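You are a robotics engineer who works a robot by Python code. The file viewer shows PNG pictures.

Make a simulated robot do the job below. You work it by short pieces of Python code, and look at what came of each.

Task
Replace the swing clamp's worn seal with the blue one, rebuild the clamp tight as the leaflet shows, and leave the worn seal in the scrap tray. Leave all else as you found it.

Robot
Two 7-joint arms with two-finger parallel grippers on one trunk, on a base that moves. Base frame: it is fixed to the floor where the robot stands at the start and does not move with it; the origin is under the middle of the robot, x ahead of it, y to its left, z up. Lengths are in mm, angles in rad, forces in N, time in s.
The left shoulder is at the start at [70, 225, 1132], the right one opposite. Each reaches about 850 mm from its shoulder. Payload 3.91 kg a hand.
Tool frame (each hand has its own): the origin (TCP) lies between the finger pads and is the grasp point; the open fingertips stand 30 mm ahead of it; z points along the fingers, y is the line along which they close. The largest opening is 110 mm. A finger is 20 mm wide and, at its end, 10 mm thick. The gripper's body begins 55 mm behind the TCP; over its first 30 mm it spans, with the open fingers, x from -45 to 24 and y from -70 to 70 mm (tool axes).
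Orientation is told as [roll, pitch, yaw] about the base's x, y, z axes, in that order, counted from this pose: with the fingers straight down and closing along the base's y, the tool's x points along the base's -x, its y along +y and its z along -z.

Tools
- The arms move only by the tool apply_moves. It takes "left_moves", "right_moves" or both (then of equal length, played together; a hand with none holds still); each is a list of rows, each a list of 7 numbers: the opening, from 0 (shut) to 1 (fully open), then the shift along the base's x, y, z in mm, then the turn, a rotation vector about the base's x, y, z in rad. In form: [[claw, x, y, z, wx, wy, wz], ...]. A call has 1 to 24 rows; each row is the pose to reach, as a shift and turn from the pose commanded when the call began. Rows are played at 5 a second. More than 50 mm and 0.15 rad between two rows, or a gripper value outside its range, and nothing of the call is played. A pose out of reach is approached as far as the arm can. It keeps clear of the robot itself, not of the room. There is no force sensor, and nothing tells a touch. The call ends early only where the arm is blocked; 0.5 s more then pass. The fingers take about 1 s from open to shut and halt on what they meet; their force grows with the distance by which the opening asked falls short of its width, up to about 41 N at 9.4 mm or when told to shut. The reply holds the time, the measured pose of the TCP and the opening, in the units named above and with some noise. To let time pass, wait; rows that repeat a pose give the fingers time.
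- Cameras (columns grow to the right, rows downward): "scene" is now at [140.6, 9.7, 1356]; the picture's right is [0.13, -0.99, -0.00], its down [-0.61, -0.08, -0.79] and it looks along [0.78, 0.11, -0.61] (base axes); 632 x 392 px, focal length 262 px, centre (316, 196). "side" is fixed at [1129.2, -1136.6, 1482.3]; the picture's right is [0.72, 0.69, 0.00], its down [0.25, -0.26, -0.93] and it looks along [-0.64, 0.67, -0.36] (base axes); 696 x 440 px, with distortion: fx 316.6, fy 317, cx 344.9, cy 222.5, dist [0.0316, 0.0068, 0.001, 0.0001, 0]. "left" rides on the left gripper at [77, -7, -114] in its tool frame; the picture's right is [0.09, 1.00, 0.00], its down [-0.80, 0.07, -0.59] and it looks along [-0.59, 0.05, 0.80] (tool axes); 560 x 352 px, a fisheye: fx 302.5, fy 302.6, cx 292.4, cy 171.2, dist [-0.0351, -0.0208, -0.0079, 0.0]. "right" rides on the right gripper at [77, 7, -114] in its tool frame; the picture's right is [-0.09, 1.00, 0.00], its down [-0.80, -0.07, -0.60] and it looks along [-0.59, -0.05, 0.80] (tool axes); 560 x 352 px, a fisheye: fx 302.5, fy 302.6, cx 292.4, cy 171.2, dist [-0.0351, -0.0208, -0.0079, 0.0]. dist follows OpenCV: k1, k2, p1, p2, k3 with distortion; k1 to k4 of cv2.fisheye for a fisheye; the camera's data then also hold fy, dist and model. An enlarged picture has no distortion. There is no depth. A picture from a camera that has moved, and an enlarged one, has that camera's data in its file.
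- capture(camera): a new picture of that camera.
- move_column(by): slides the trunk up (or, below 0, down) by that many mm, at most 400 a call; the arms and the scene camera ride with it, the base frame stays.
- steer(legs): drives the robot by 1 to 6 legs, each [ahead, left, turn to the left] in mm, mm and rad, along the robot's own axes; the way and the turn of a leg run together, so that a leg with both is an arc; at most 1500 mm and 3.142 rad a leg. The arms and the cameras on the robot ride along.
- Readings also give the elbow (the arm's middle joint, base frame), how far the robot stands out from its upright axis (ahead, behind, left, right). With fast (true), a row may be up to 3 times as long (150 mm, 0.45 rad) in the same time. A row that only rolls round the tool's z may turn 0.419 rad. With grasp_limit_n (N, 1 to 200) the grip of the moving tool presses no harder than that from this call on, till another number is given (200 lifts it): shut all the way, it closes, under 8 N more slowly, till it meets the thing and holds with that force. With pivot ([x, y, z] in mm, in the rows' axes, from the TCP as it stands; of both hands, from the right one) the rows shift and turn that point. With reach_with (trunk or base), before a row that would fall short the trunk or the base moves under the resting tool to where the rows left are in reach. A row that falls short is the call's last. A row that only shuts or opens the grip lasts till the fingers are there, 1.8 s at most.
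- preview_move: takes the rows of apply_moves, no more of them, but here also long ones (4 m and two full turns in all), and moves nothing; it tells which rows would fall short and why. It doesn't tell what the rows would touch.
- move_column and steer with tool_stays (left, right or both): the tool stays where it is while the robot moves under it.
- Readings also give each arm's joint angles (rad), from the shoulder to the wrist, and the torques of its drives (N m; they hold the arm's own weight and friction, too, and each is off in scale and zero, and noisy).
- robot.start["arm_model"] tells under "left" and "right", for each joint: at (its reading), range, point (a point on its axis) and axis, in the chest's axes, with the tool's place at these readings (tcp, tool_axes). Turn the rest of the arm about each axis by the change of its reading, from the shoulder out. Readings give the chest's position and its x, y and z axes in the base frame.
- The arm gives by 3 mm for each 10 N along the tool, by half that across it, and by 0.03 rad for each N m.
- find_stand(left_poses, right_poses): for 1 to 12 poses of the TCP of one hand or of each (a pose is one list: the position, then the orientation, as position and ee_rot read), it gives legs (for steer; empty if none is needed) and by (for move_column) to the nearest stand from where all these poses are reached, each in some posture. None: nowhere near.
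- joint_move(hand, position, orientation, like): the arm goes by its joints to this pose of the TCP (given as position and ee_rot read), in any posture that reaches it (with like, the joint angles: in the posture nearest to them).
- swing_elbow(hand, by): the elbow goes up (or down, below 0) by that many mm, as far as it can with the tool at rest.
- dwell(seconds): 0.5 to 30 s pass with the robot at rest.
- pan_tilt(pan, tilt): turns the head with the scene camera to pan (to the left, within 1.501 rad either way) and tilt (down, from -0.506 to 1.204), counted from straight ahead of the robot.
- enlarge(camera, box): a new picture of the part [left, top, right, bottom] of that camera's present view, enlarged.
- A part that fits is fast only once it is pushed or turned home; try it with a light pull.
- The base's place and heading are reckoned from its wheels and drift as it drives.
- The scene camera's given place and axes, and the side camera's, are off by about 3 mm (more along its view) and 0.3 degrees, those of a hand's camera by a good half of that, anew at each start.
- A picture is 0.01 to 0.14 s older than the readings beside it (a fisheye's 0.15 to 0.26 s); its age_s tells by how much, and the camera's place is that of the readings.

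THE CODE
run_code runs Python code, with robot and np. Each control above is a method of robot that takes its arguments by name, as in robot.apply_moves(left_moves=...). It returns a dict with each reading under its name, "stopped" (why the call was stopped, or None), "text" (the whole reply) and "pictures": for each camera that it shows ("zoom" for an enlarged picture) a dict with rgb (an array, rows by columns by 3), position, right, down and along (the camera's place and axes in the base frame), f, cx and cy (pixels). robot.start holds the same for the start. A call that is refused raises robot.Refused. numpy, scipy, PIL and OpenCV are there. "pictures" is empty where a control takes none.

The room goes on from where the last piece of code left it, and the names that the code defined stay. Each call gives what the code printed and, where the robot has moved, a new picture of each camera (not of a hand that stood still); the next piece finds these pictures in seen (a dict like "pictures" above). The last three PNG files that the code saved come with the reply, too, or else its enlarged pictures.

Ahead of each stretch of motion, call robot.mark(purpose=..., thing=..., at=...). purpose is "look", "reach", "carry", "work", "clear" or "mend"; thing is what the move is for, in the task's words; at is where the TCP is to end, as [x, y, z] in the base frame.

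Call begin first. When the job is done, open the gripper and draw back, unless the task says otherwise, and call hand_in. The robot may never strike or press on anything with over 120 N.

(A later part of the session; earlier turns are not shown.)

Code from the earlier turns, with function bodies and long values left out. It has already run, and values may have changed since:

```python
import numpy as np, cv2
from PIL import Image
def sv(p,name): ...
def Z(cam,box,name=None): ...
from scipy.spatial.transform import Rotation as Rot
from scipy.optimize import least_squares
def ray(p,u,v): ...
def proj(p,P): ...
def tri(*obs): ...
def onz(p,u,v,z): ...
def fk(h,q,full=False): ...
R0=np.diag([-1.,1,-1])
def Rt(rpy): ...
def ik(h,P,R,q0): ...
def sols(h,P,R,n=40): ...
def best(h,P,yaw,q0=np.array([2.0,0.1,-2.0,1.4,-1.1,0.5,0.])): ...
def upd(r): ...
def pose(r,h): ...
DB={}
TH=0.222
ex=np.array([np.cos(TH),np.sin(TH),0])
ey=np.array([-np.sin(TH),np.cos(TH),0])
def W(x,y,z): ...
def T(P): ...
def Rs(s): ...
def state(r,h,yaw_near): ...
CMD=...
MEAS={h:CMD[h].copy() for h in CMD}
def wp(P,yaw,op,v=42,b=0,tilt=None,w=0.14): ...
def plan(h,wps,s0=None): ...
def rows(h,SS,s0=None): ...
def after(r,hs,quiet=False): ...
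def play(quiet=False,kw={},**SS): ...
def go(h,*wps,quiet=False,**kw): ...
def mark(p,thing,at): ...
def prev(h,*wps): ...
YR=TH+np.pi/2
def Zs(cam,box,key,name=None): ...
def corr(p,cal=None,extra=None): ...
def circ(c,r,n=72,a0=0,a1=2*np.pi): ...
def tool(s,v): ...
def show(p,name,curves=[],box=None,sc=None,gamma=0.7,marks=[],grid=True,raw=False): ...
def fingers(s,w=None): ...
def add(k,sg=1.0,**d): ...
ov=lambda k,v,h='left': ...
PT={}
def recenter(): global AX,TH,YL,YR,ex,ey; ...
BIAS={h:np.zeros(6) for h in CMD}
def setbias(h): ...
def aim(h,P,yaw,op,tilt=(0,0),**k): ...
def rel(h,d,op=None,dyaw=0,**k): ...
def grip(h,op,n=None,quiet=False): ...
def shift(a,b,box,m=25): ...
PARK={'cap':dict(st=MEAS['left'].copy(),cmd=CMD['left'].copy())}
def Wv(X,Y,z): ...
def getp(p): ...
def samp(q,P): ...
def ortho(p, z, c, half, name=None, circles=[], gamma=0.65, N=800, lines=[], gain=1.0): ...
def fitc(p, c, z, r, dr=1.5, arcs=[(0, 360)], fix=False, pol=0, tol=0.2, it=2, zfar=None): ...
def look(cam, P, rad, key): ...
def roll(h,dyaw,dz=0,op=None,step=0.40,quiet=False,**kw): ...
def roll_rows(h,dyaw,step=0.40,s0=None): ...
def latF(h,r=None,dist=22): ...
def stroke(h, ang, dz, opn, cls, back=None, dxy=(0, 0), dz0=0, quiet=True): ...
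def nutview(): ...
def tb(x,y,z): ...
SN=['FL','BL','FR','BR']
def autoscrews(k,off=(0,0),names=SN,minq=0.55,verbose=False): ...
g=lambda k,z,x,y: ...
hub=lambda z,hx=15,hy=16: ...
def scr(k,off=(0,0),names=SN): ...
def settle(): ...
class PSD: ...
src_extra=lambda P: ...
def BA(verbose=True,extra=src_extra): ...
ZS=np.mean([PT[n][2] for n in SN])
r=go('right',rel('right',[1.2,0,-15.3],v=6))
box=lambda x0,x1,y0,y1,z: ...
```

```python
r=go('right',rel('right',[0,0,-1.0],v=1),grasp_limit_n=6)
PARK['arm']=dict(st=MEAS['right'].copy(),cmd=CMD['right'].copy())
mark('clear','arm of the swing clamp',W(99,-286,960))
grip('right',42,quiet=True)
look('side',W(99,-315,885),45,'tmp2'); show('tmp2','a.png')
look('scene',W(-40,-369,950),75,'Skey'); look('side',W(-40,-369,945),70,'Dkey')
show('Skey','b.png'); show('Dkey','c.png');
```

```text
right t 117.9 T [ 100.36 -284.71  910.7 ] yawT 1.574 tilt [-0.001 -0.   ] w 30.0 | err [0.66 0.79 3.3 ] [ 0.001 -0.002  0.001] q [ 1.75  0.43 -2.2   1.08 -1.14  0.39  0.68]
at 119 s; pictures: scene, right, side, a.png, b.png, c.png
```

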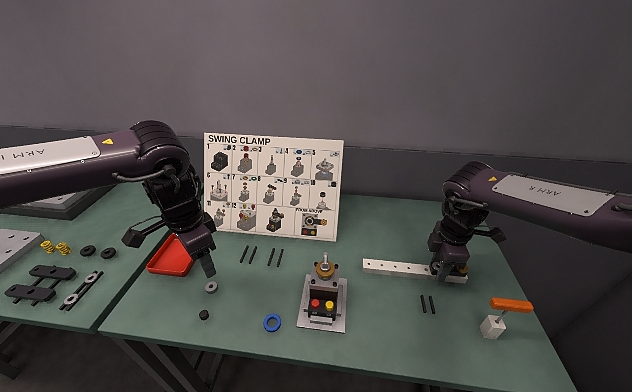

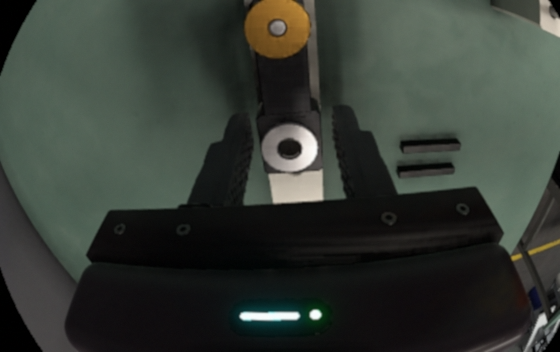

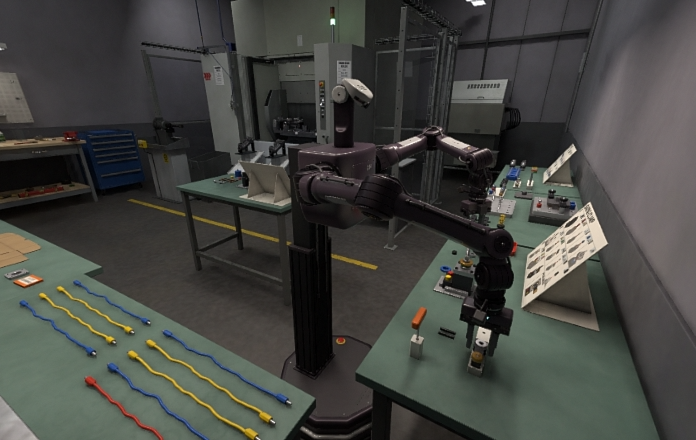

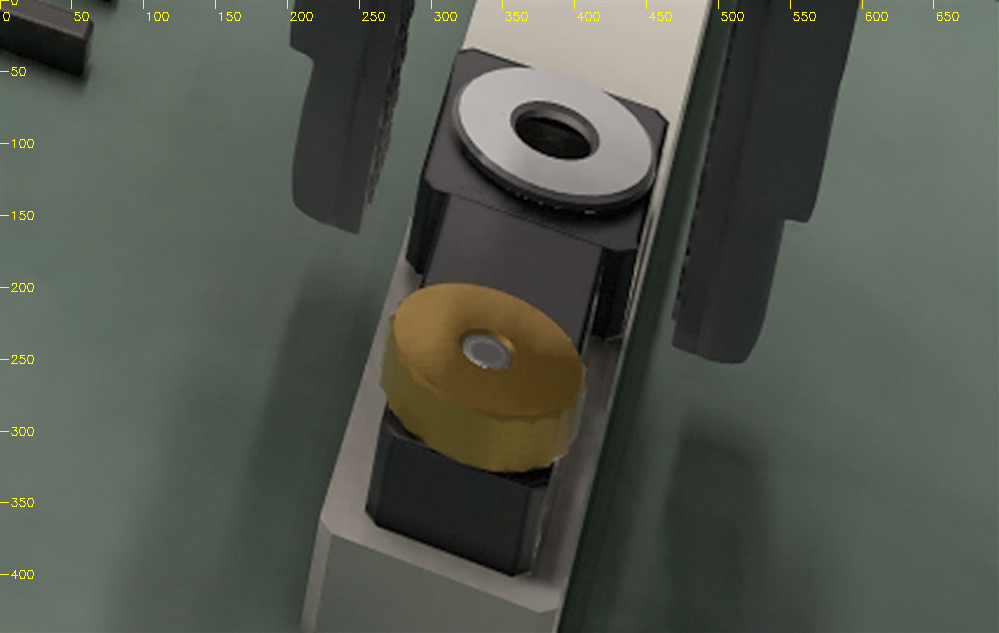

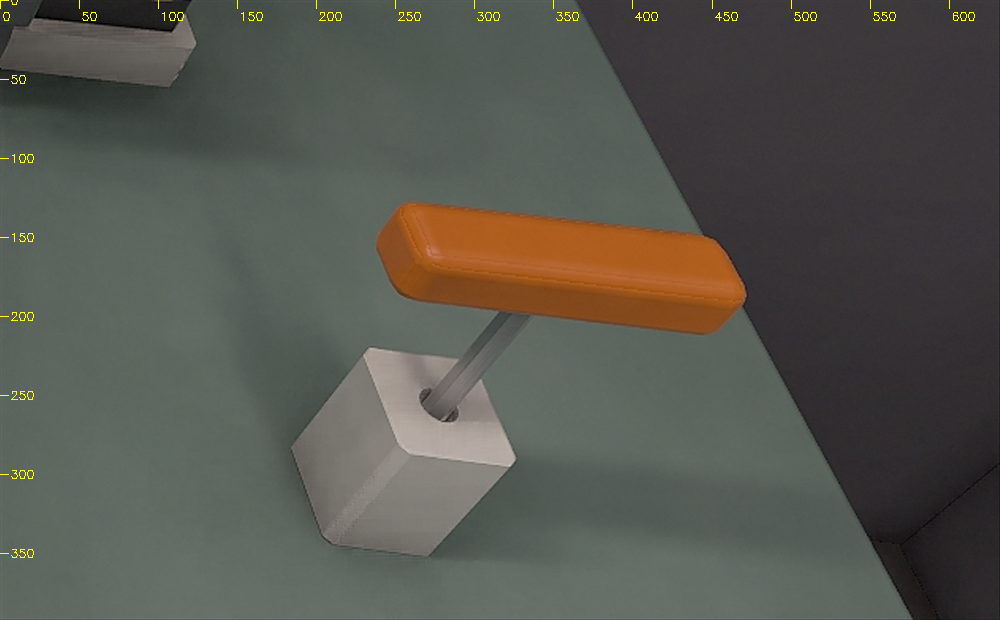

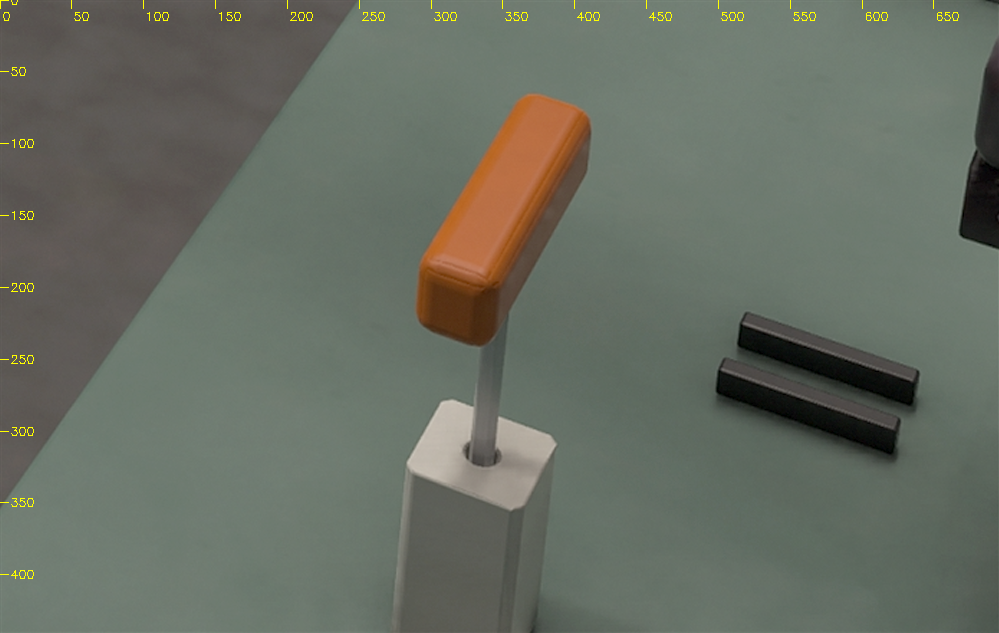

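```python
sk,dk=getp('Skey'),getp('Dkey')
print('hole',[T(x) if i==0 else x for i,x in enumerate(tri((sk,439/1.582,405/1.582),(dk,482/1.437,453/1.437)))])
print('top',[T(x) if i==0 else x for i,x in enumerate(tri((sk,573/1.582,251/1.582),(dk,510/1.437,182/1.437)))])
def hb(c,z0,z1,hx=8,hy=40):
    L=[box(c[0]-hx,c[0]+hx,c[1]-hy,c[1]+hy,z) for z in(z0,z1)]; return L+[np.array([W(c[0],c[1],z0),W(c[0],c[1],908)])]
cv=hb((-40.5,-370),964,981.5)+[circ(W(-40.5,-370,908),4.2)]
show('Skey','a.png',cv,box=[180,100,500,330]); show('Dkey','b.png',cv,box=[230,40,450,360]);
```

```text
hole [array([ -41.02, -370.83,  907.9 ]), [0.7, 0.7]]
top [array([ -41.51, -370.72,  981.5 ]), [1.1, 1.1]]
at 119 s; pictures: a.png, b.png
```

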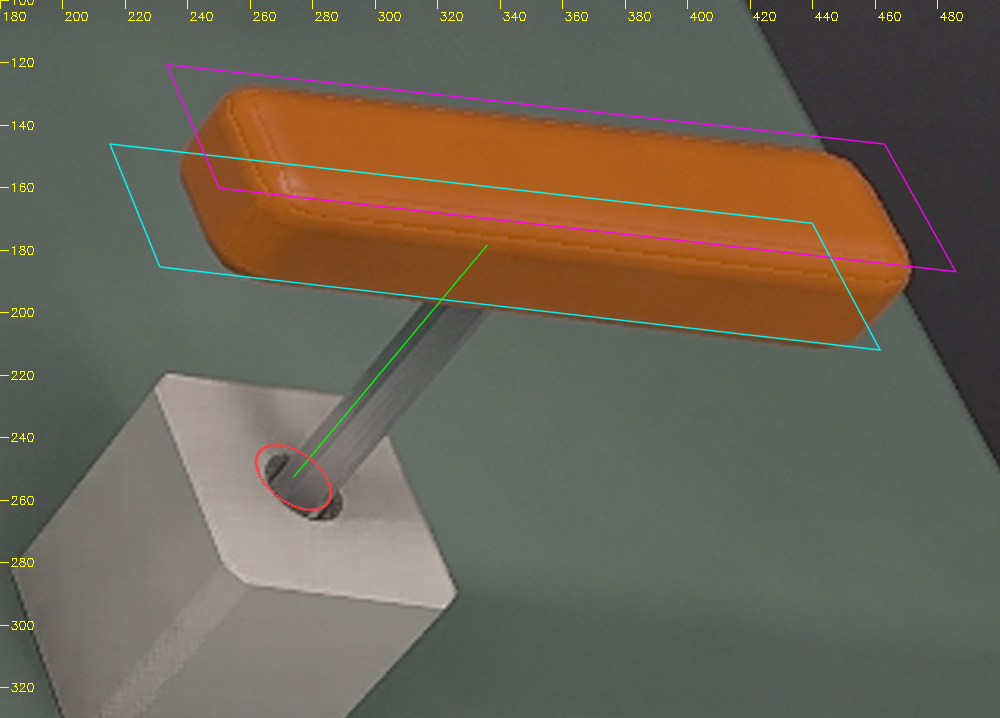

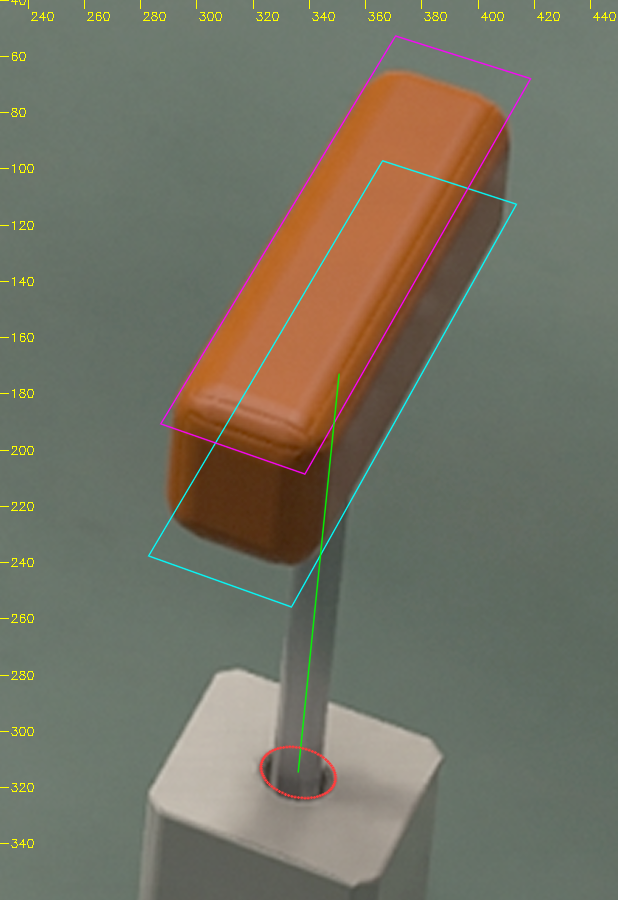

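```python
KEY=np.array([-41.3,-370.7])
BIAS['right']=np.r_[tb(0.3,-0.3,0.3),-0.002,-0.001,0.001]
ws=[rel('right',[0,0,45],v=22,b=20),aim('right',W(40,-330,1025),YR,36,b=50),aim('right',W(*KEY,1022),YR,36,b=10),aim('right',W(*KEY,1000),YR,36,v=20)]
prev('right',*ws,aim('right',W(*KEY,956),YR,36),aim('right',W(*KEY,1030),YR,36),aim('right',W(-24,-200,1110),1.0,36),aim('right',W(-24,-24,1080),0.5,36))
mark('reach','hex key',W(*KEY,956))
r=go('right',*ws,grasp_limit_n=200); settle()
look('right',W(*KEY,960),60,'Rkey0')
ortho('Rkey0',978,KEY,45,'a.png',[(*KEY,4.2,908)],lines=[box(KEY[0]-8,KEY[0]+8,KEY[1]-35,KEY[1]+35,978)]+fingers(MEAS['right']))
look('side',W(*KEY,965),45,'tmp'); show('tmp','b.png',fingers(MEAS['right'])+[box(KEY[0]-8,KEY[0]+8,KEY[1]-35,KEY[1]+35,978)])
look('scene',W(*KEY,965),55,'tmp2'); show('tmp2','c.png',fingers(MEAS['right'])+[box(KEY[0]-8,KEY[0]+8,KEY[1]-35,KEY[1]+35,978)]);
```

```text
22 every row is in reach
right t 121.0 T [ -41.82 -372.08 1000.  ] yawT 1.575 tilt [-0.002 -0.002] w 36.1 | err [-0.22 -1.68  0.3 ] [ 0.002 -0.003 -0.001] q [ 2.14  1.02 -2.22  1.81 -1.35  0.24  0.71]
at 121 s; pictures: scene, right, side, a.png, b.png, c.png
```

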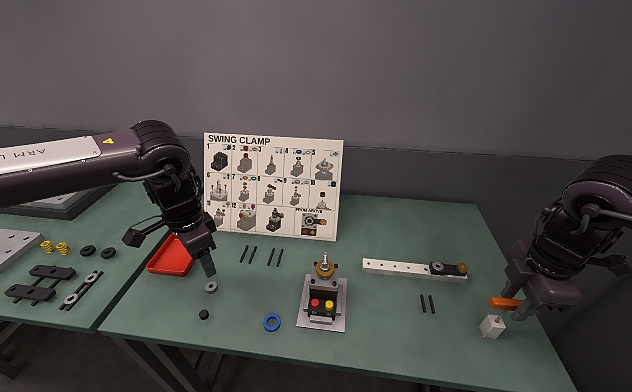

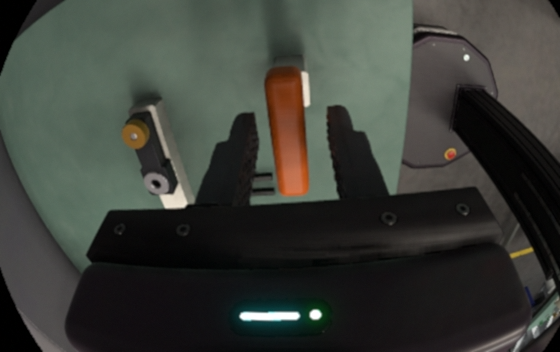

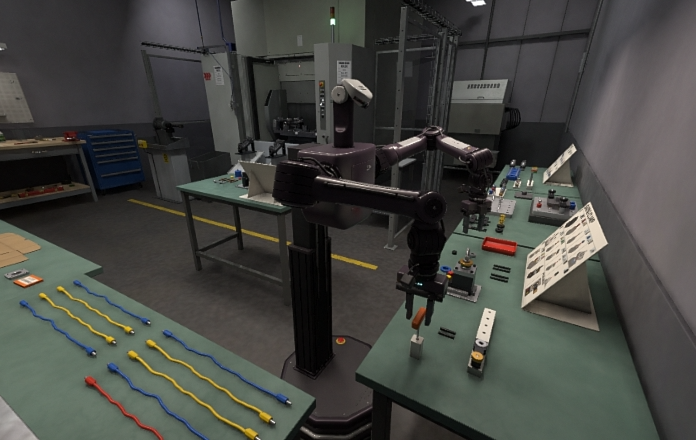

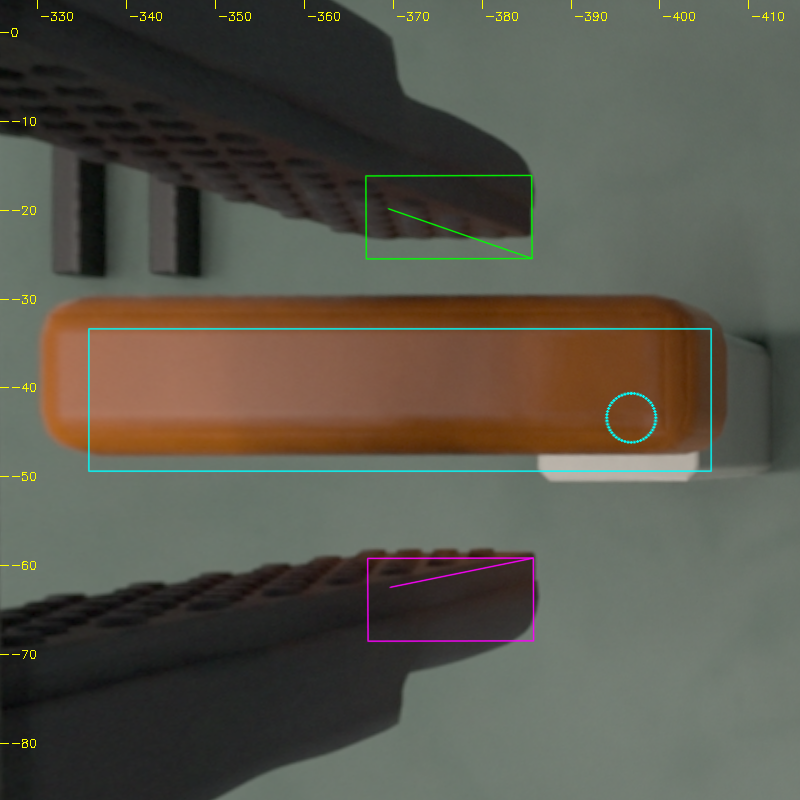

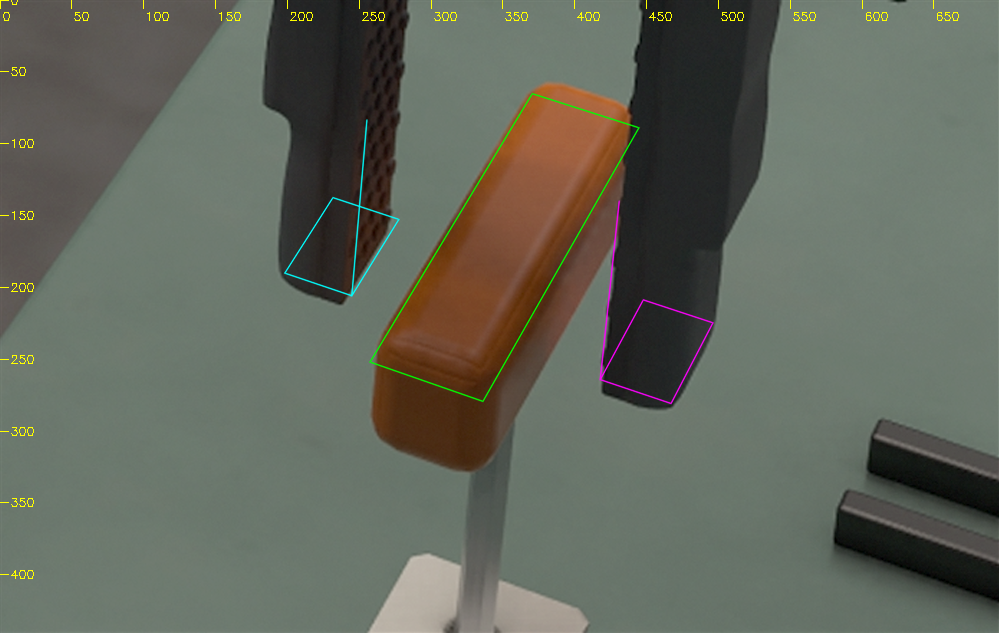

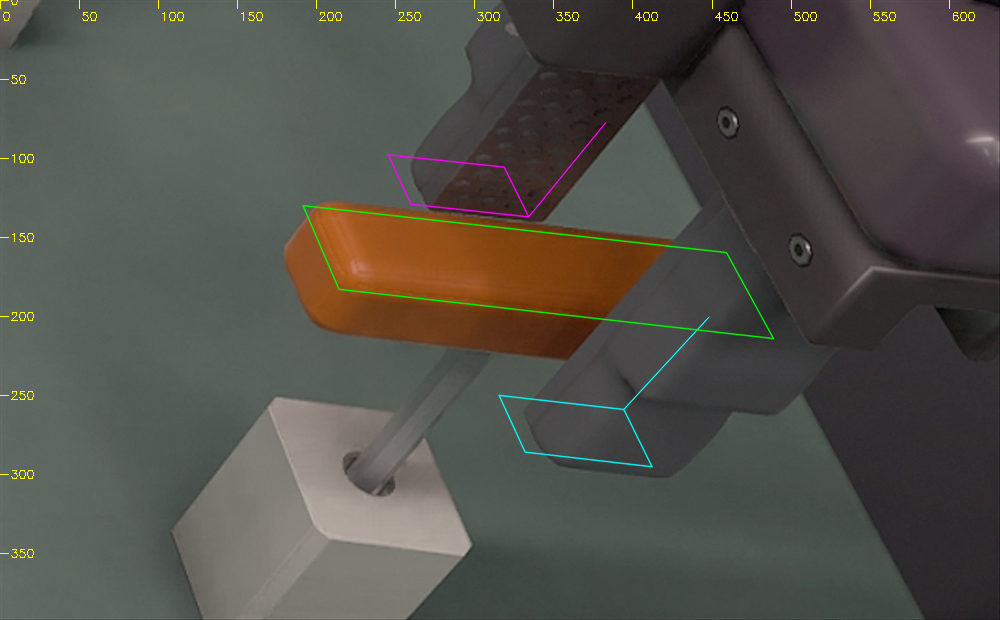

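```python
for k in['Rkey0','R4','Rarm1','Rarm0','L3','Lcap']:
    p=DB[k]; print(k,(p['position']-p['st'][:3])@Rs(p['st']),np.array(p['along'])@Rs(p['st']))
r=go('right',rel('right',[1.6,4.2,-15],v=18,b=8),rel('right',[1.6,4.2,-43],v=18,op=30))
KEYG=dict(cmd=CMD['right'].copy())
grip('right',0,200); print(latF('right')); KEYG['st']=MEAS['right'].copy()
settle(); look('right',MEAS['right'][:3]+[0,0,0],70,'Rkey1'); show('Rkey1','a.png',fingers(MEAS['right']))
look('scene',W(*KEY,945),60,'tmp2'); show('tmp2','b.png',fingers(MEAS['right']));
```

```text
Rkey0 [  77.329    4.404 -115.864] [-0.592 -0.05   0.805]
R4 [  76.452    6.086 -115.019] [-0.591 -0.051  0.805]
Rarm1 [  78.014    5.81  -115.633] [-0.593 -0.053  0.804]
Rarm0 [  75.472    6.156 -114.237] [-0.591 -0.053  0.805]
L3 [  75.909   -7.04  -113.794] [-0.592  0.051  0.804]
Lcap [  74.665   -8.21  -114.493] [-0.592  0.054  0.804]
right t 123.4 T [ -42.16 -367.29  957.3 ] yawT 1.573 tilt [-0.002 -0.001] w 30.1 | err [-2.16 -1.09  0.6 ] [ 0.    -0.003 -0.   ] q [ 2.03  1.   -2.23  1.79 -1.26  0.18  0.73]
right t 124.1 T [ -41.96 -367.33  957.5 ] yawT 1.573 tilt [-0.002 -0.001] w 17.3 | err [-1.96 -1.13  0.8 ] [ 0.    -0.003 -0.   ] q [ 2.03  1.   -2.23  1.79 -1.26  0.18  0.73]
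[ 0.2 -0.1]
at 125 s; pictures: scene, right, side, a.png, b.png
```

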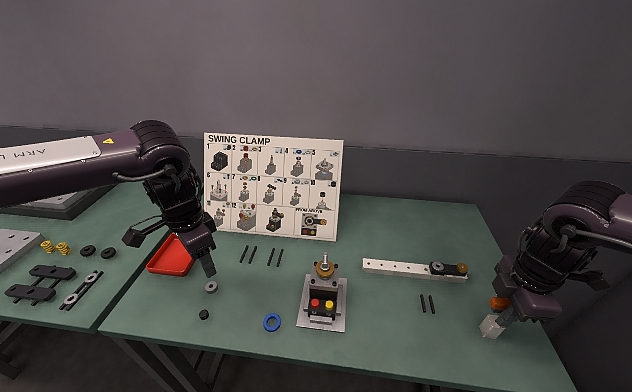

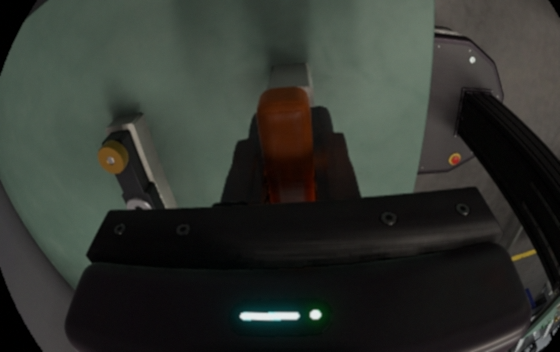

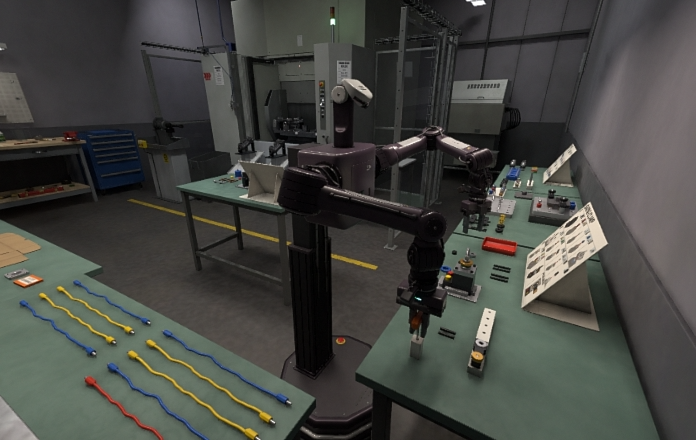

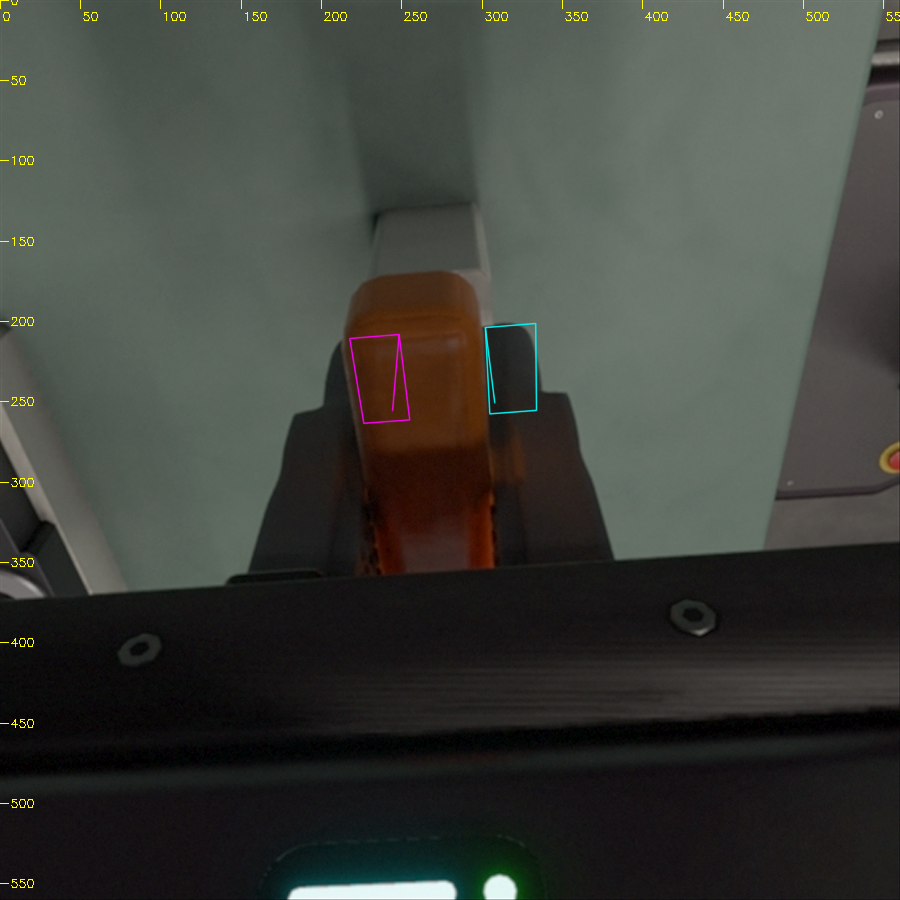

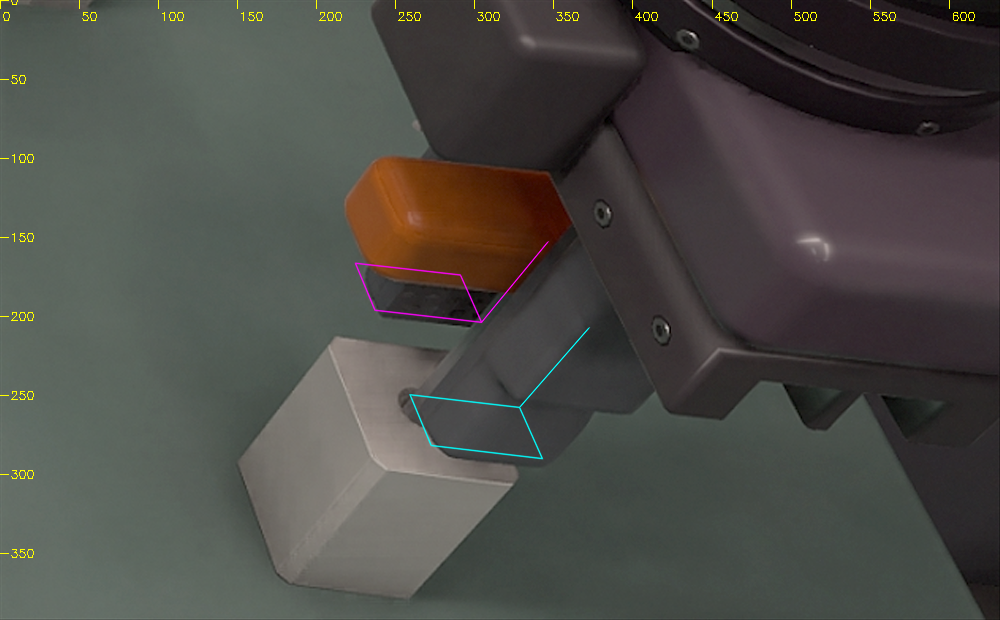

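```python
def mount(h):
    s=1 if h=='right' else -1
    al=np.array([-0.5915,-0.052*s,0.8046]); al/=np.linalg.norm(al); ri=np.array([-0.0876*s,0.9962,0]); ri-=al*(ri@al); ri/=np.linalg.norm(ri)
    return np.array([77,7*s,-114.]),np.array([ri,np.cross(al,ri),al]).T
def camstate(p,h,yaw_near,w=0):
    mp,mR=mount(h); M=np.array([p['right'],p['down'],p['along']],float).T; U,_,Vt=np.linalg.svd(M); R=U@Vt@mR.T
    P=np.array(p['position'],float)-R@mp
    rpy=Rot.from_matrix(R@R0).as_euler('xyz')
    return state({h+'_position':P,h+'_ee_rot':rpy,h+'_gripper_width':w},h,yaw_near)
for k,p in DB.items():
    if p['cam'] in('left','right') and 'st' in p and k not in('R2f',):
        s=camstate(p,p['cam'],p['st'][3]); d=s-p['st']; print(k.ljust(6),T(s[:3]),(s[3:6]-[TH,0,0]).round(4),' cam-read',np.r_[d[:3]@ex,d[:3]@ey,d[2]].round(1),(d[3:6]*1000).round(1))
```

```text
L0     [  13.84   29.67 1276.36] [-0.003  0.005  0.004]  cam-read [ 0.1 -2.7  0.7] [1.  1.4 0.5]
R0     [-123.24 -381.16 1209.85] [-0.004  0.003  0.002]  cam-read [ 1.2 -1.4  2.2] [-2.   0.3 -1.6]
L1     [  -3.51   -1.23 1073.96] [-1.575 -0.002  0.004]  cam-read [0.7 0.5 2.3] [ 0.9  0.2 -1.2]
L2     [  -0.62   -1.58 1044.33] [-1.566  0.002 -0.   ]  cam-read [-0.2 -1.2 -0.2] [ 1.  -1.2  1.9]
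L2_0   [  -0.56   -1.6  1044.33] [-1.565  0.002  0.   ]  cam-read [-0.2 -1.2 -0.2] [ 1.5 -1.4  2.6]
L2_1   [  -0.46   -1.63 1044.33] [-1.565  0.002  0.   ]  cam-read [-0.3 -1.3 -0.2] [ 1.4 -1.4  2.5]
L2_2   [  -0.56   -1.6  1044.33] [-1.565  0.002  0.   ]  cam-read [-0.3 -1.3 -0.2] [ 1.4 -1.3  2.5]
L2_3   [  -0.56   -1.6  1044.33] [-1.566  0.002  0.   ]  cam-read [-0.2 -1.2 -0.2] [ 1.4 -1.3  2.5]
L3     [  -0.56   -1.6  1044.33] [-1.566  0.002  0.   ]  cam-read [-0.2 -1.2 -0.2] [ 1.4 -1.3  2.5]
Lcap   [   0.01   -1.69 1051.47] [-1.566  0.     0.001]  cam-read [-0.9 -2.4  0.6] [-0.  0. -3.]
Lcap2  [-86.98 274.18 894.48] [-1.574 -0.002 -0.001]  cam-read [-1.1  1.1  1.1] [ 2.3 -2.5  0.5]
L4     [  -1.64    0.05 1052.12] [-1.575 -0.003 -0.004]  cam-read [-0.6  0.  -1.1] [-0.5 -2.4 -2. ]
L5     [  -0.25   -0.2  1031.39] [-1.209  0.     0.002]  cam-read [ 0.2 -1.   0.3] [ 1.   0.6 -0.3]
L6     [  -0.2    -0.24 1030.05] [-0.011  0.006  0.001]  cam-read [ 0.1 -0.8 -1.3] [ 1.2  0.  -2. ]
L7     [   0.08    0.93 1031.06] [-0.01   0.002 -0.002]  cam-read [-0.7 -0.1  1.1] [ 1.3  2.3 -1.5]
LN3    [   1.06   -0.34 1033.99] [-0.007  0.007 -0.004]  cam-read [-1.5 -1.2  0.1] [ 0.8  0.5 -0.6]
LN4    [   0.78   -0.41 1035.05] [-0.012  0.005 -0.004]  cam-read [-1.5 -1.7  1.1] [-0.5 -0.2 -2.5]
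LN5    [  -0.93    0.92 1038.78] [-0.013  0.008 -0.008]  cam-read [-1.5  0.4  1.4] [ 0.6  1.1 -0.2]
LN6    [  -0.58   -0.41 1038.5 ] [-0.008 -0.002 -0.003]  cam-read [-1.7  0.2  0.9] [ 0.8 -0.3 -0.8]
LN7    [   0.26   -0.09 1037.84] [-0.006  0.003 -0.002]  cam-read [-1.1 -0.8 -1.4] [ 0.6  1.1 -2.7]
LN8    [   0.61   -0.21 1041.24] [-0.01  -0.004 -0.003]  cam-read [-1.1 -0.5  0.1] [ 0.4 -0.1  2.9]
LN9    [   1.34   -0.38 1041.42] [-0.011  0.    -0.002]  cam-read [ 0.6  0.5 -0.3] [ 1.2  1.4 -1.3]
Lnut   [  -0.99   -2.83 1066.18] [-0.014 -0.    -0.003]  cam-read [-1.2 -2.1  1.2] [ 2.1 -1.3 -2.7]
R1     [   0.73   -5.63 1132.81] [1.568 0.001 0.002]  cam-read [ 1.2 -1.   2.7] [-0.2 -1.5  0.2]
Lpark  [ -30.82  269.05 1007.47] [-0.698 -0.    -0.006]  cam-read [ 0.2  0.5 -0.5] [ 1.4  0.1 -1. ]
R2     [   1.86    0.15 1060.31] [ 1.567 -0.001 -0.003]  cam-read [0.7 0.6 1. ] [ 0.7  0.7 -0.3]
R3     [   1.86    0.15 1060.31] [ 1.567 -0.001 -0.003]  cam-read [0.7 0.6 1. ] [ 0.7  0.7 -0.3]
R4     [   1.92    0.31 1060.55] [ 1.567 -0.    -0.003]  cam-read [0.8 0.5 1. ] [ 1.  -0.9 -0.2]
Rarm0  [   0.81   -0.23 1013.2 ] [ 1.569 -0.003 -0.001]  cam-read [1.  1.5 0.2] [ 1.4 -0.1 -2.3]
Rarm1  [  99.63 -287.13  924.97] [ 1.567 -0.001  0.001]  cam-read [ 1.3 -0.8  1.8] [ 0.3  1.8 -0.6]
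Rkey0  [ -39.77 -371.52 1000.26] [ 1.577 -0.001 -0.004]  cam-read [ 2.3 -0.3  1.9] [ 3.9 -0.2  0.1]
Rkey1  [ -39.09 -367.54  958.78] [ 1.573 -0.     0.001]  cam-read [ 2.9 -0.1  1.3] [0.3 1.3 2.6]
at 125 s; pictures: none, as the robot has not moved
```

```python
for h in('left','right'):
    D=[]
    for k,p in DB.items():
        if p['cam']==h and 'st' in p and k not in('R2f','L2_0','L2_1','L2_2','L2_3','L3','R3','L0','R0'):
            s=camstate(p,h,p['st'][3]); D.append(np.r_[(s[:3]-p['st'][:3])@Rs(s),(s[3]-p['st'][3])*1000,np.r_[(s[4:6]-p['st'][4:6]),0]@Rs(s)*1000])
    print(h,len(D),np.mean(D,0).round(2),np.std(D,0).round(2))
Y30=TH+np.pi/6
BIAS['right']=np.r_[tb(0.4,0,0.3),-0.002,-0.001,0.001]
mark('carry','hex key',W(-24,-24,1050))
r=go('right',rel('right',[0,0,75],v=18,b=15),aim('right',W(-35,-250,1085),TH+1.2,0,b=60),aim('right',W(-24,-24,1085),Y30,0,b=15),aim('right',W(-24,-24,1068),Y30,0,v=15))
settle()
look('right',W(-10,-10,953),50,'K1'); look('side',W(-24,-24,965),30,'DK1'); look('scene',W(-24,-24,965),30,'SK1')
ax=[tool(MEAS['right'],[[0,0,z] for z in(60,97)])]+[circ(PT['FR'],4.85)]
show('K1','a.png',ax); show('DK1','b.png',ax); show('SK1','c.png',ax);
```

```text
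left 17 [ 0.38 -0.47 -0.32  0.86 -0.31 -1.13 -0.  ] [1.11 0.78 0.99 0.73 1.27 1.37 0.01]
right 7 [-0.04 -1.46 -1.4   1.07  0.1  -0.16  0.  ] [0.81 0.75 0.74 1.25 1.28 1.18 0.  ]
right t 127.9 T [ -24.62  -26.25 1067.6 ] yawT 0.531 tilt [0.001 0.002] w 17.3 | err [-0.22 -2.25 -0.1 ] [ 0.005 -0.     0.003] q [ 2.13  0.08 -1.99  1.51 -1.24  0.58  2.44]
at 128 s; pictures: scene, right, side, a.png, b.png, c.png
```

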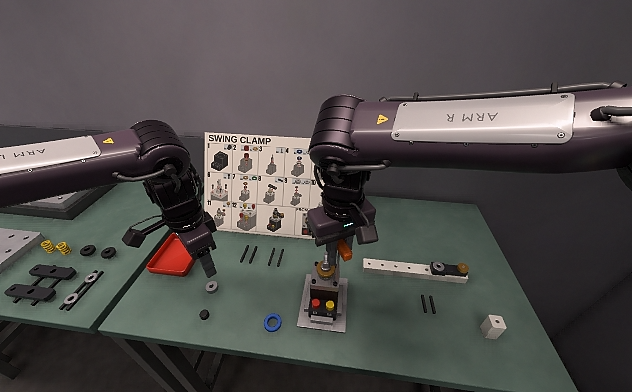

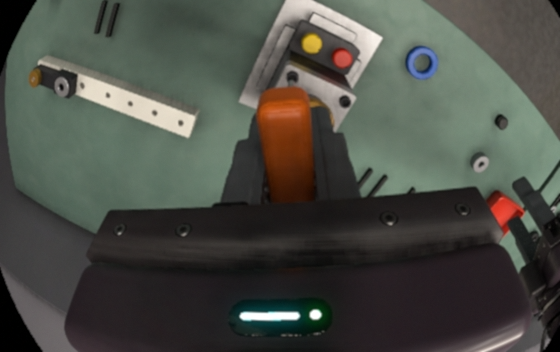

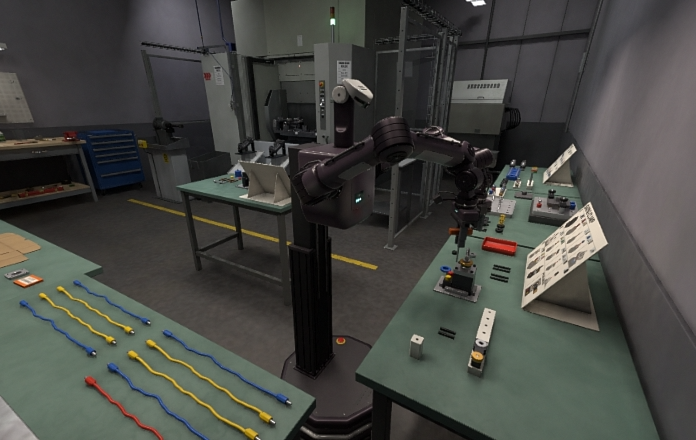

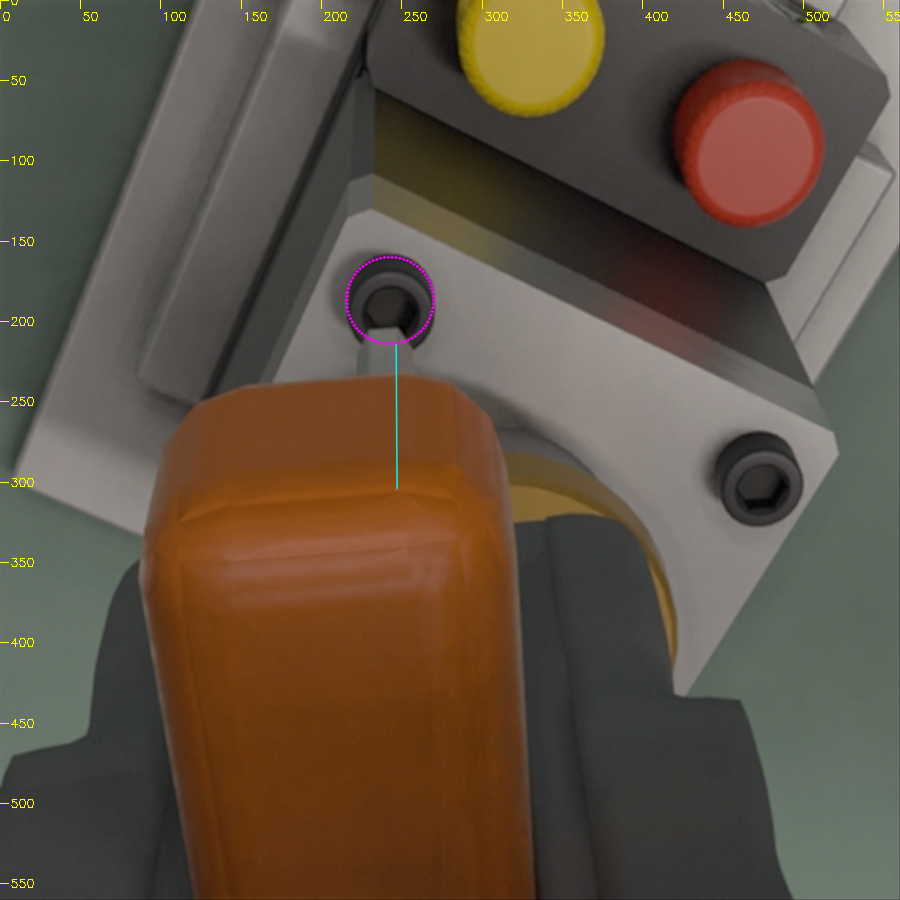

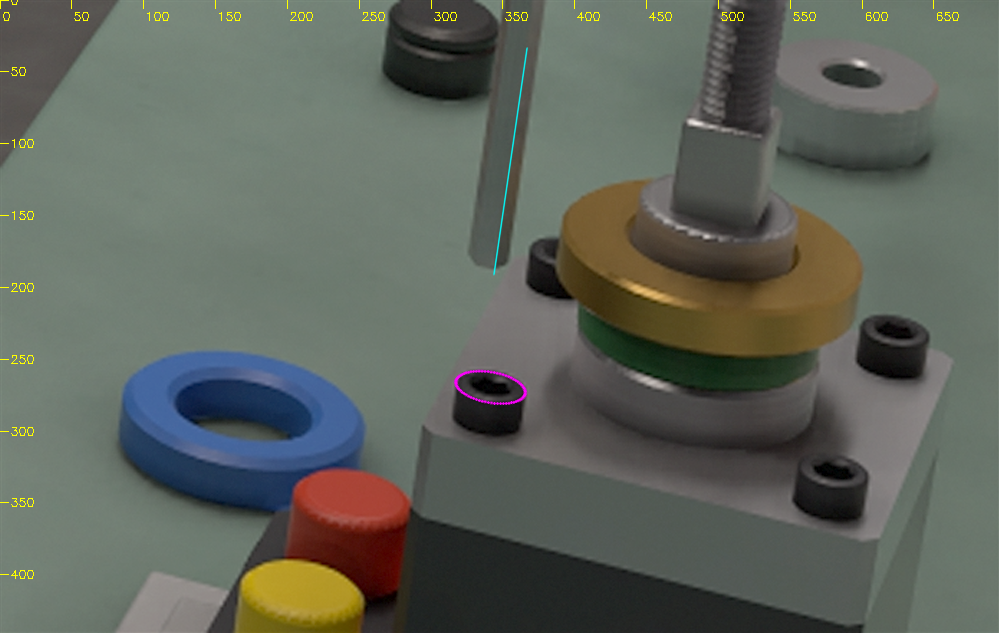

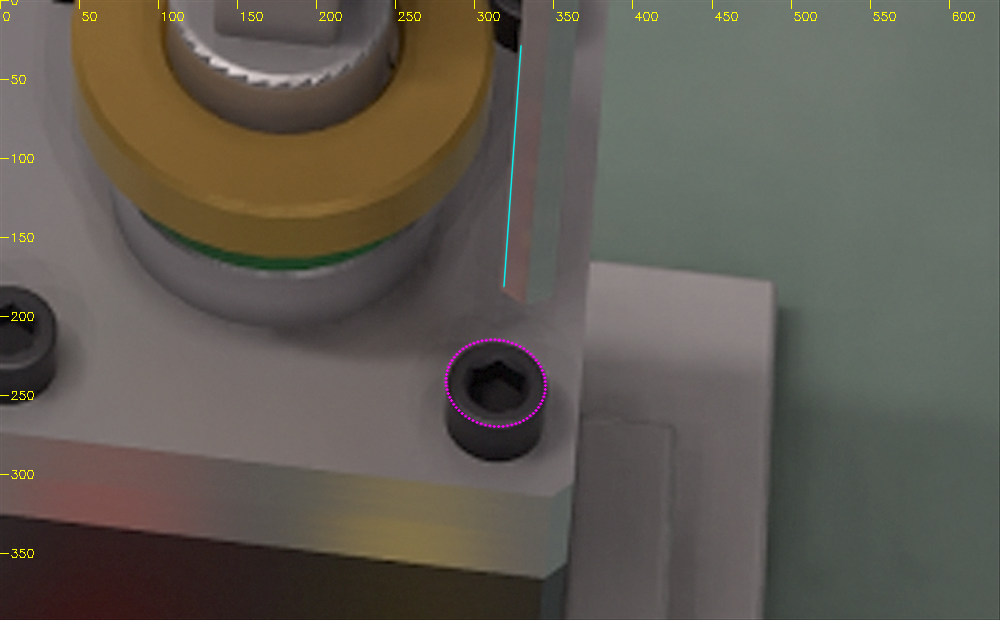

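```python
def pin(k,P,uv):
    # camera of picture k, shifted sideways so that P falls on pixel uv
    q=getp(k); o,d=ray(q,*uv); v=np.array(P)-o; q=dict(q); q['position']=o+(v-d*(v@d)); q['pinned']=True; return q
def screwpx(k,n,z=None,off=(0,0),dr=1.6,arcs=[(0,360)],zb=None):
    z=ZS if z is None else z
    c=fitc(k,T(PT[n])[:2]+np.array(off),z,4.83,dr=dr,zfar=(z-6 if zb is None else zb),pol=1,fix=True,arcs=arcs); return proj(getp(k),W(c[0],c[1],z))[0],c
uvK,c=screwpx('K1','FR',off=(0.7,0.4)); print(c); print(screwpx('K1','FL',off=(0.7,0.4))[1])
uvS,c=screwpx('SK1','FR'); print(c)
uvD=np.array([489,387.5])/1.437
qK,qS,qD=pin('K1',PT['FR'],uvK),pin('SK1',PT['FR'],uvS),pin('DK1',PT['FR'],uvD)
def hexa(c,z,yaw,af=5):
    return np.array([W(c[0]+af/3**.5*np.cos(yaw+k*np.pi/3),c[1]+af/3**.5*np.sin(yaw+k*np.pi/3),z) for k in range(7)])
tip,res=tri((qS,529/1.582,282/1.582),(qD,489/1.437,260/1.437)); print(T(tip),res)
t=T(tip); cv=[hexa(t,t[2],0),hexa(t,t[2]+10,0),hexa(T(PT['FR']),ZS,0,5.3),circ(PT['FR'],4.83)]
a=show(qK,None,cv,box=[190,140,290,250],sc=4.5,raw=True); b=show(qS,None,cv,box=[270,150,370,300],sc=3.3,raw=True); c=show(qD,None,cv,box=[300,150,380,310],sc=3.1,raw=True)
def hs(*ims):
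    H=max(i.shape[0] for i in ims); return np.hstack([np.pad(i,((0,H-i.shape[0]),(0,4),(0,0))) for i in ims])
Image.fromarray(hs(a,b,c)).save('a.png')
s=camstate(DB['K1'],'right',Y30); print((tip-s[:3])@Rs(s),(tip-MEAS['right'][:3])@Rs(MEAS['right']),(tip-CMD['right'][:3])@Rs(CMD['right']))
```

```text
[-22.687 -23.201   4.83    0.8  ]
[-22.732  25.273   4.83    0.967]
[-24.26  -24.286   4.83    1.   ]
[-26.56 -26.21 974.4 ] [0.4, 0.4]
[ 2.579  0.132 94.68 ] [ 1.688 -1.348 94.002] [ 3.108 -0.836 93.296]
at 128 s; pictures: a.png
```

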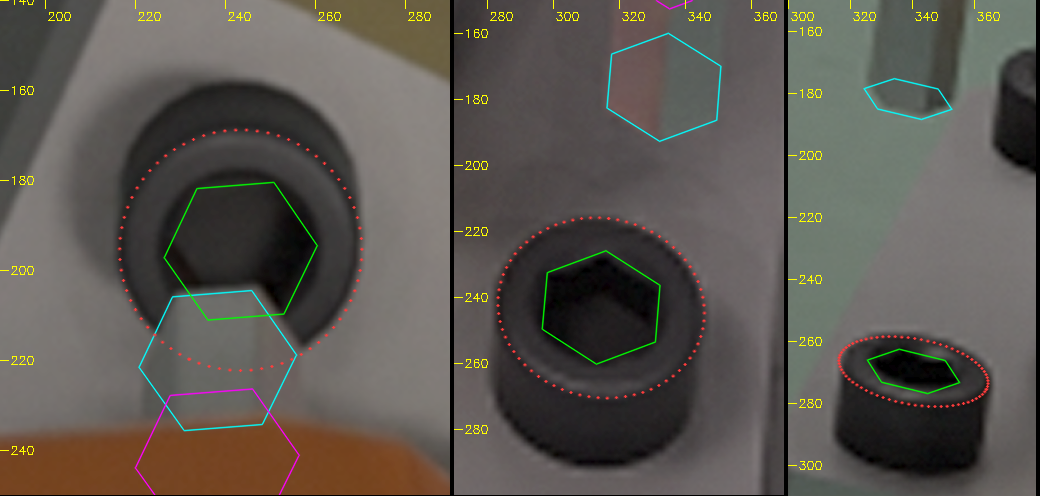

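```python
ZC=ZS-6.0   # cover top
ZSC={n:ZS for n in SN}; XY={n:T(PT[n])[:2] for n in SN}
def loc(k,names,off=None,verbose=False,zs=0.6):
    p=DB[k]; p.pop('E',None); q0=getp(k); obs=[]
    if off is None:
        best_=None
        for o in[(0,0),(1.5,0),(-1.5,0),(0,1.5),(0,-1.5),(1.5,1.5),(-1.5,-1.5),(1.5,-1.5),(-1.5,1.5)]:
            c=fitc(k,XY[names[0]]+o,ZSC[names[0]],4.83,dr=1.3,zfar=ZSC[names[0]]-6,pol=1,fix=True)
            if best_ is None or c[3]>best_[3]: best_=c
            if c[3]>0.8: break
        off=best_[:2]-XY[names[0]]
    for n in names:
        c=fitc(k,XY[n]+off,ZSC[n],4.83,dr=1.0,zfar=ZSC[n]-6,pol=1,fix=True)
        if verbose: print(n,c)
        if c[3]>0.5: obs.append((W(*XY[n],ZSC[n]),proj(q0,W(c[0],c[1],ZSC[n]))[0],0.08/c[3]**2*p['f']/230))
    if not obs: print('loc: no screw found'); return None
    def f(e):
        q=corr(p,None,e); return np.r_[np.concatenate([(proj(q,P)[0]-uv)/s for P,uv,s in obs]),e/[1.5,1.5,zs*1.5,.0015,.0015,.004]]
    p['E']=least_squares(f,np.zeros(6),x_scale=[1,1,1,.001,.001,.001]).x
    return len(obs)
def camM(q): return np.array([q['right'],q['down'],q['along']]).T
print(loc('K1',['FR','FL'],verbose=True),DB['K1']['E'])
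q=getp('K1')
# tip in the camera's frame: the ray through its picture, at the height that the other cameras gave
uvt=proj(qK,tip)[0]+[1.2,-1.8]; tp=onz(q,*uvt,974.4); TIPC=(tp-q['position'])@camM(q); print(T(tp),TIPC)
def tipnow(k): q=getp(k); return T(q['position']+camM(q)@TIPC)
def keylook(n,others,key='K'):
    settle(); look('right',W(*(XY[n]*0.6),ZS),52,key); m=loc(key,[n]+others); t=tipnow(key)
    d=np.r_[t[:2]-XY[n],t[2]-ZSC[n]]; print('tip-socket',n,d.round(2),'screws',m,'E',DB[key]['E'][:3].round(1),'F',latF('right',dist=94)); return d
def keyshow(n,name='a.png',key='K',yaw=0):
    t=tipnow(key); cv=[hexa(t,t[2],yaw),hexa(XY[n],ZSC[n],yaw,5.3),circ(W(*XY[n],ZSC[n]),4.83)]; P=W(*XY[n],ZSC[n]+3)
    ims=[]
    look('scene',P,25,'ts'); look('side',P,25,'td')
    for k in(key,'ts','td'):
        q=getp(k); uv=proj(q,P)[0]; h=11*q['f']/np.linalg.norm(P-q['position'])
        ims.append(show(k,None,cv,box=[uv[0]-h,uv[1]-h,uv[0]+h,uv[1]+h],sc=200/h,grid=False))
    Image.fromarray(hs(*ims)).save(name)
d=np.r_[T(tp)[:2]-XY['FR'],974.4-ZS]
r=go('right',rel('right',[-d[0],-d[1],-8],v=10,b=4),rel('right',[-d[0],-d[1],2.2-d[2]],v=7))
d=keylook('FR',['FL']); keyshow('FR')
```

```text
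FR [-22.687 -23.196   4.83    0.8  ]
FL [-22.735  25.273   4.83    0.967]
2 [-0.739 -0.916 -1.269 -0.     0.    -0.002]
[-26.89 -26.26 974.4 ] [ -0.434 -62.314 208.678]
right t 129.8 T [ -21.7   -21.58 1048.1 ] yawT 0.523 tilt [ 0.001 -0.004] w 17.3 | err [-0.14  0.21 -0.57] [-0.003  0.    -0.003] q [ 2.09  0.07 -2.    1.5  -1.22  0.54  2.46]
tip-socket FR [1.86 0.17 1.01] screws 2 E [ 0.6 -0.4 -0.3] F [-0.1 -0. ]
at 130 s; pictures: scene, right, side, a.png
```

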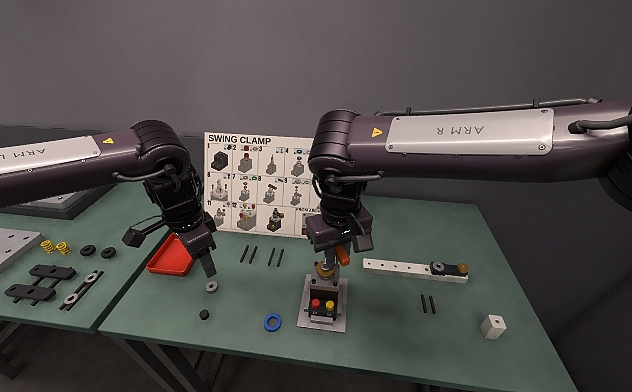

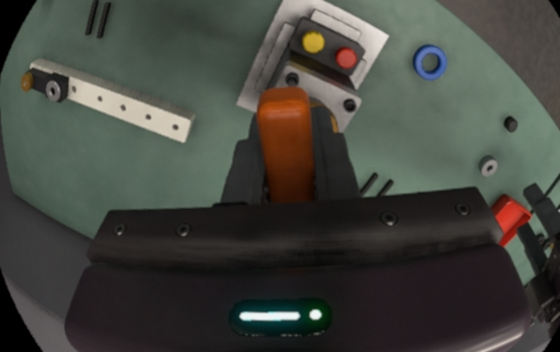

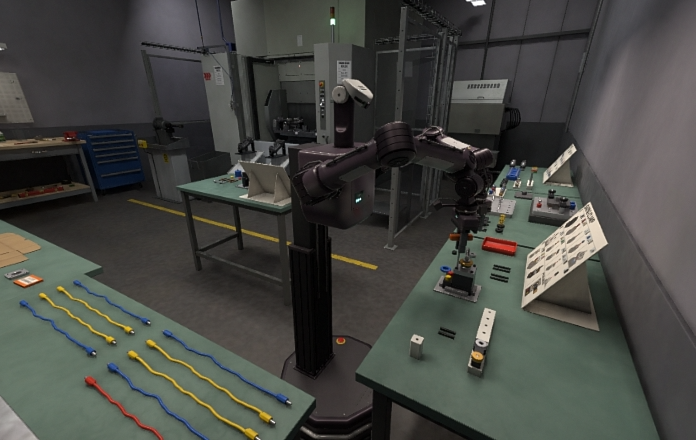

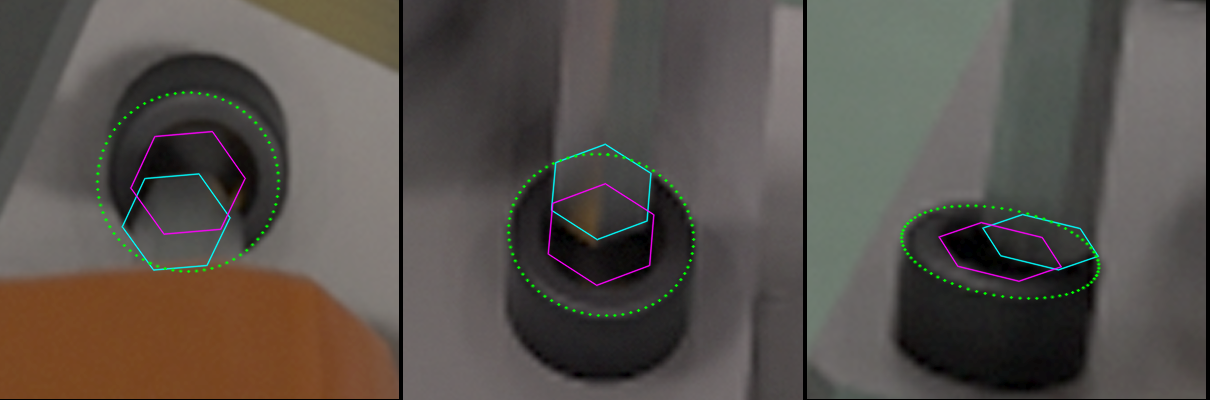

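```python
_show=show
def show(p,name,curves=[],box=None,sc=None,gamma=0.7,marks=[],grid=True,raw=False):
    if not raw: p=getp(p)
    return _show(p,name,curves,box,sc,gamma,marks,grid,True)
r=go('right',rel('right',[-d[0],-d[1],0],v=2))
d=keylook('FR',['FL']); keyshow('FR')
```

```text
right t 130.8 T [ -22.66  -22.18 1047.4 ] yawT 0.523 tilt [ 0.001 -0.004] w 17.3 | err [ 0.76 -0.22 -1.27] [-0.003  0.    -0.003] q [ 2.09  0.08 -2.    1.51 -1.22  0.53  2.46]
tip-socket FR [-0.05 -0.19  1.08] screws 2 E [-0.5 -1.8 -1.1] F [0.1 0.1]
at 131 s; pictures: scene, side, a.png
```

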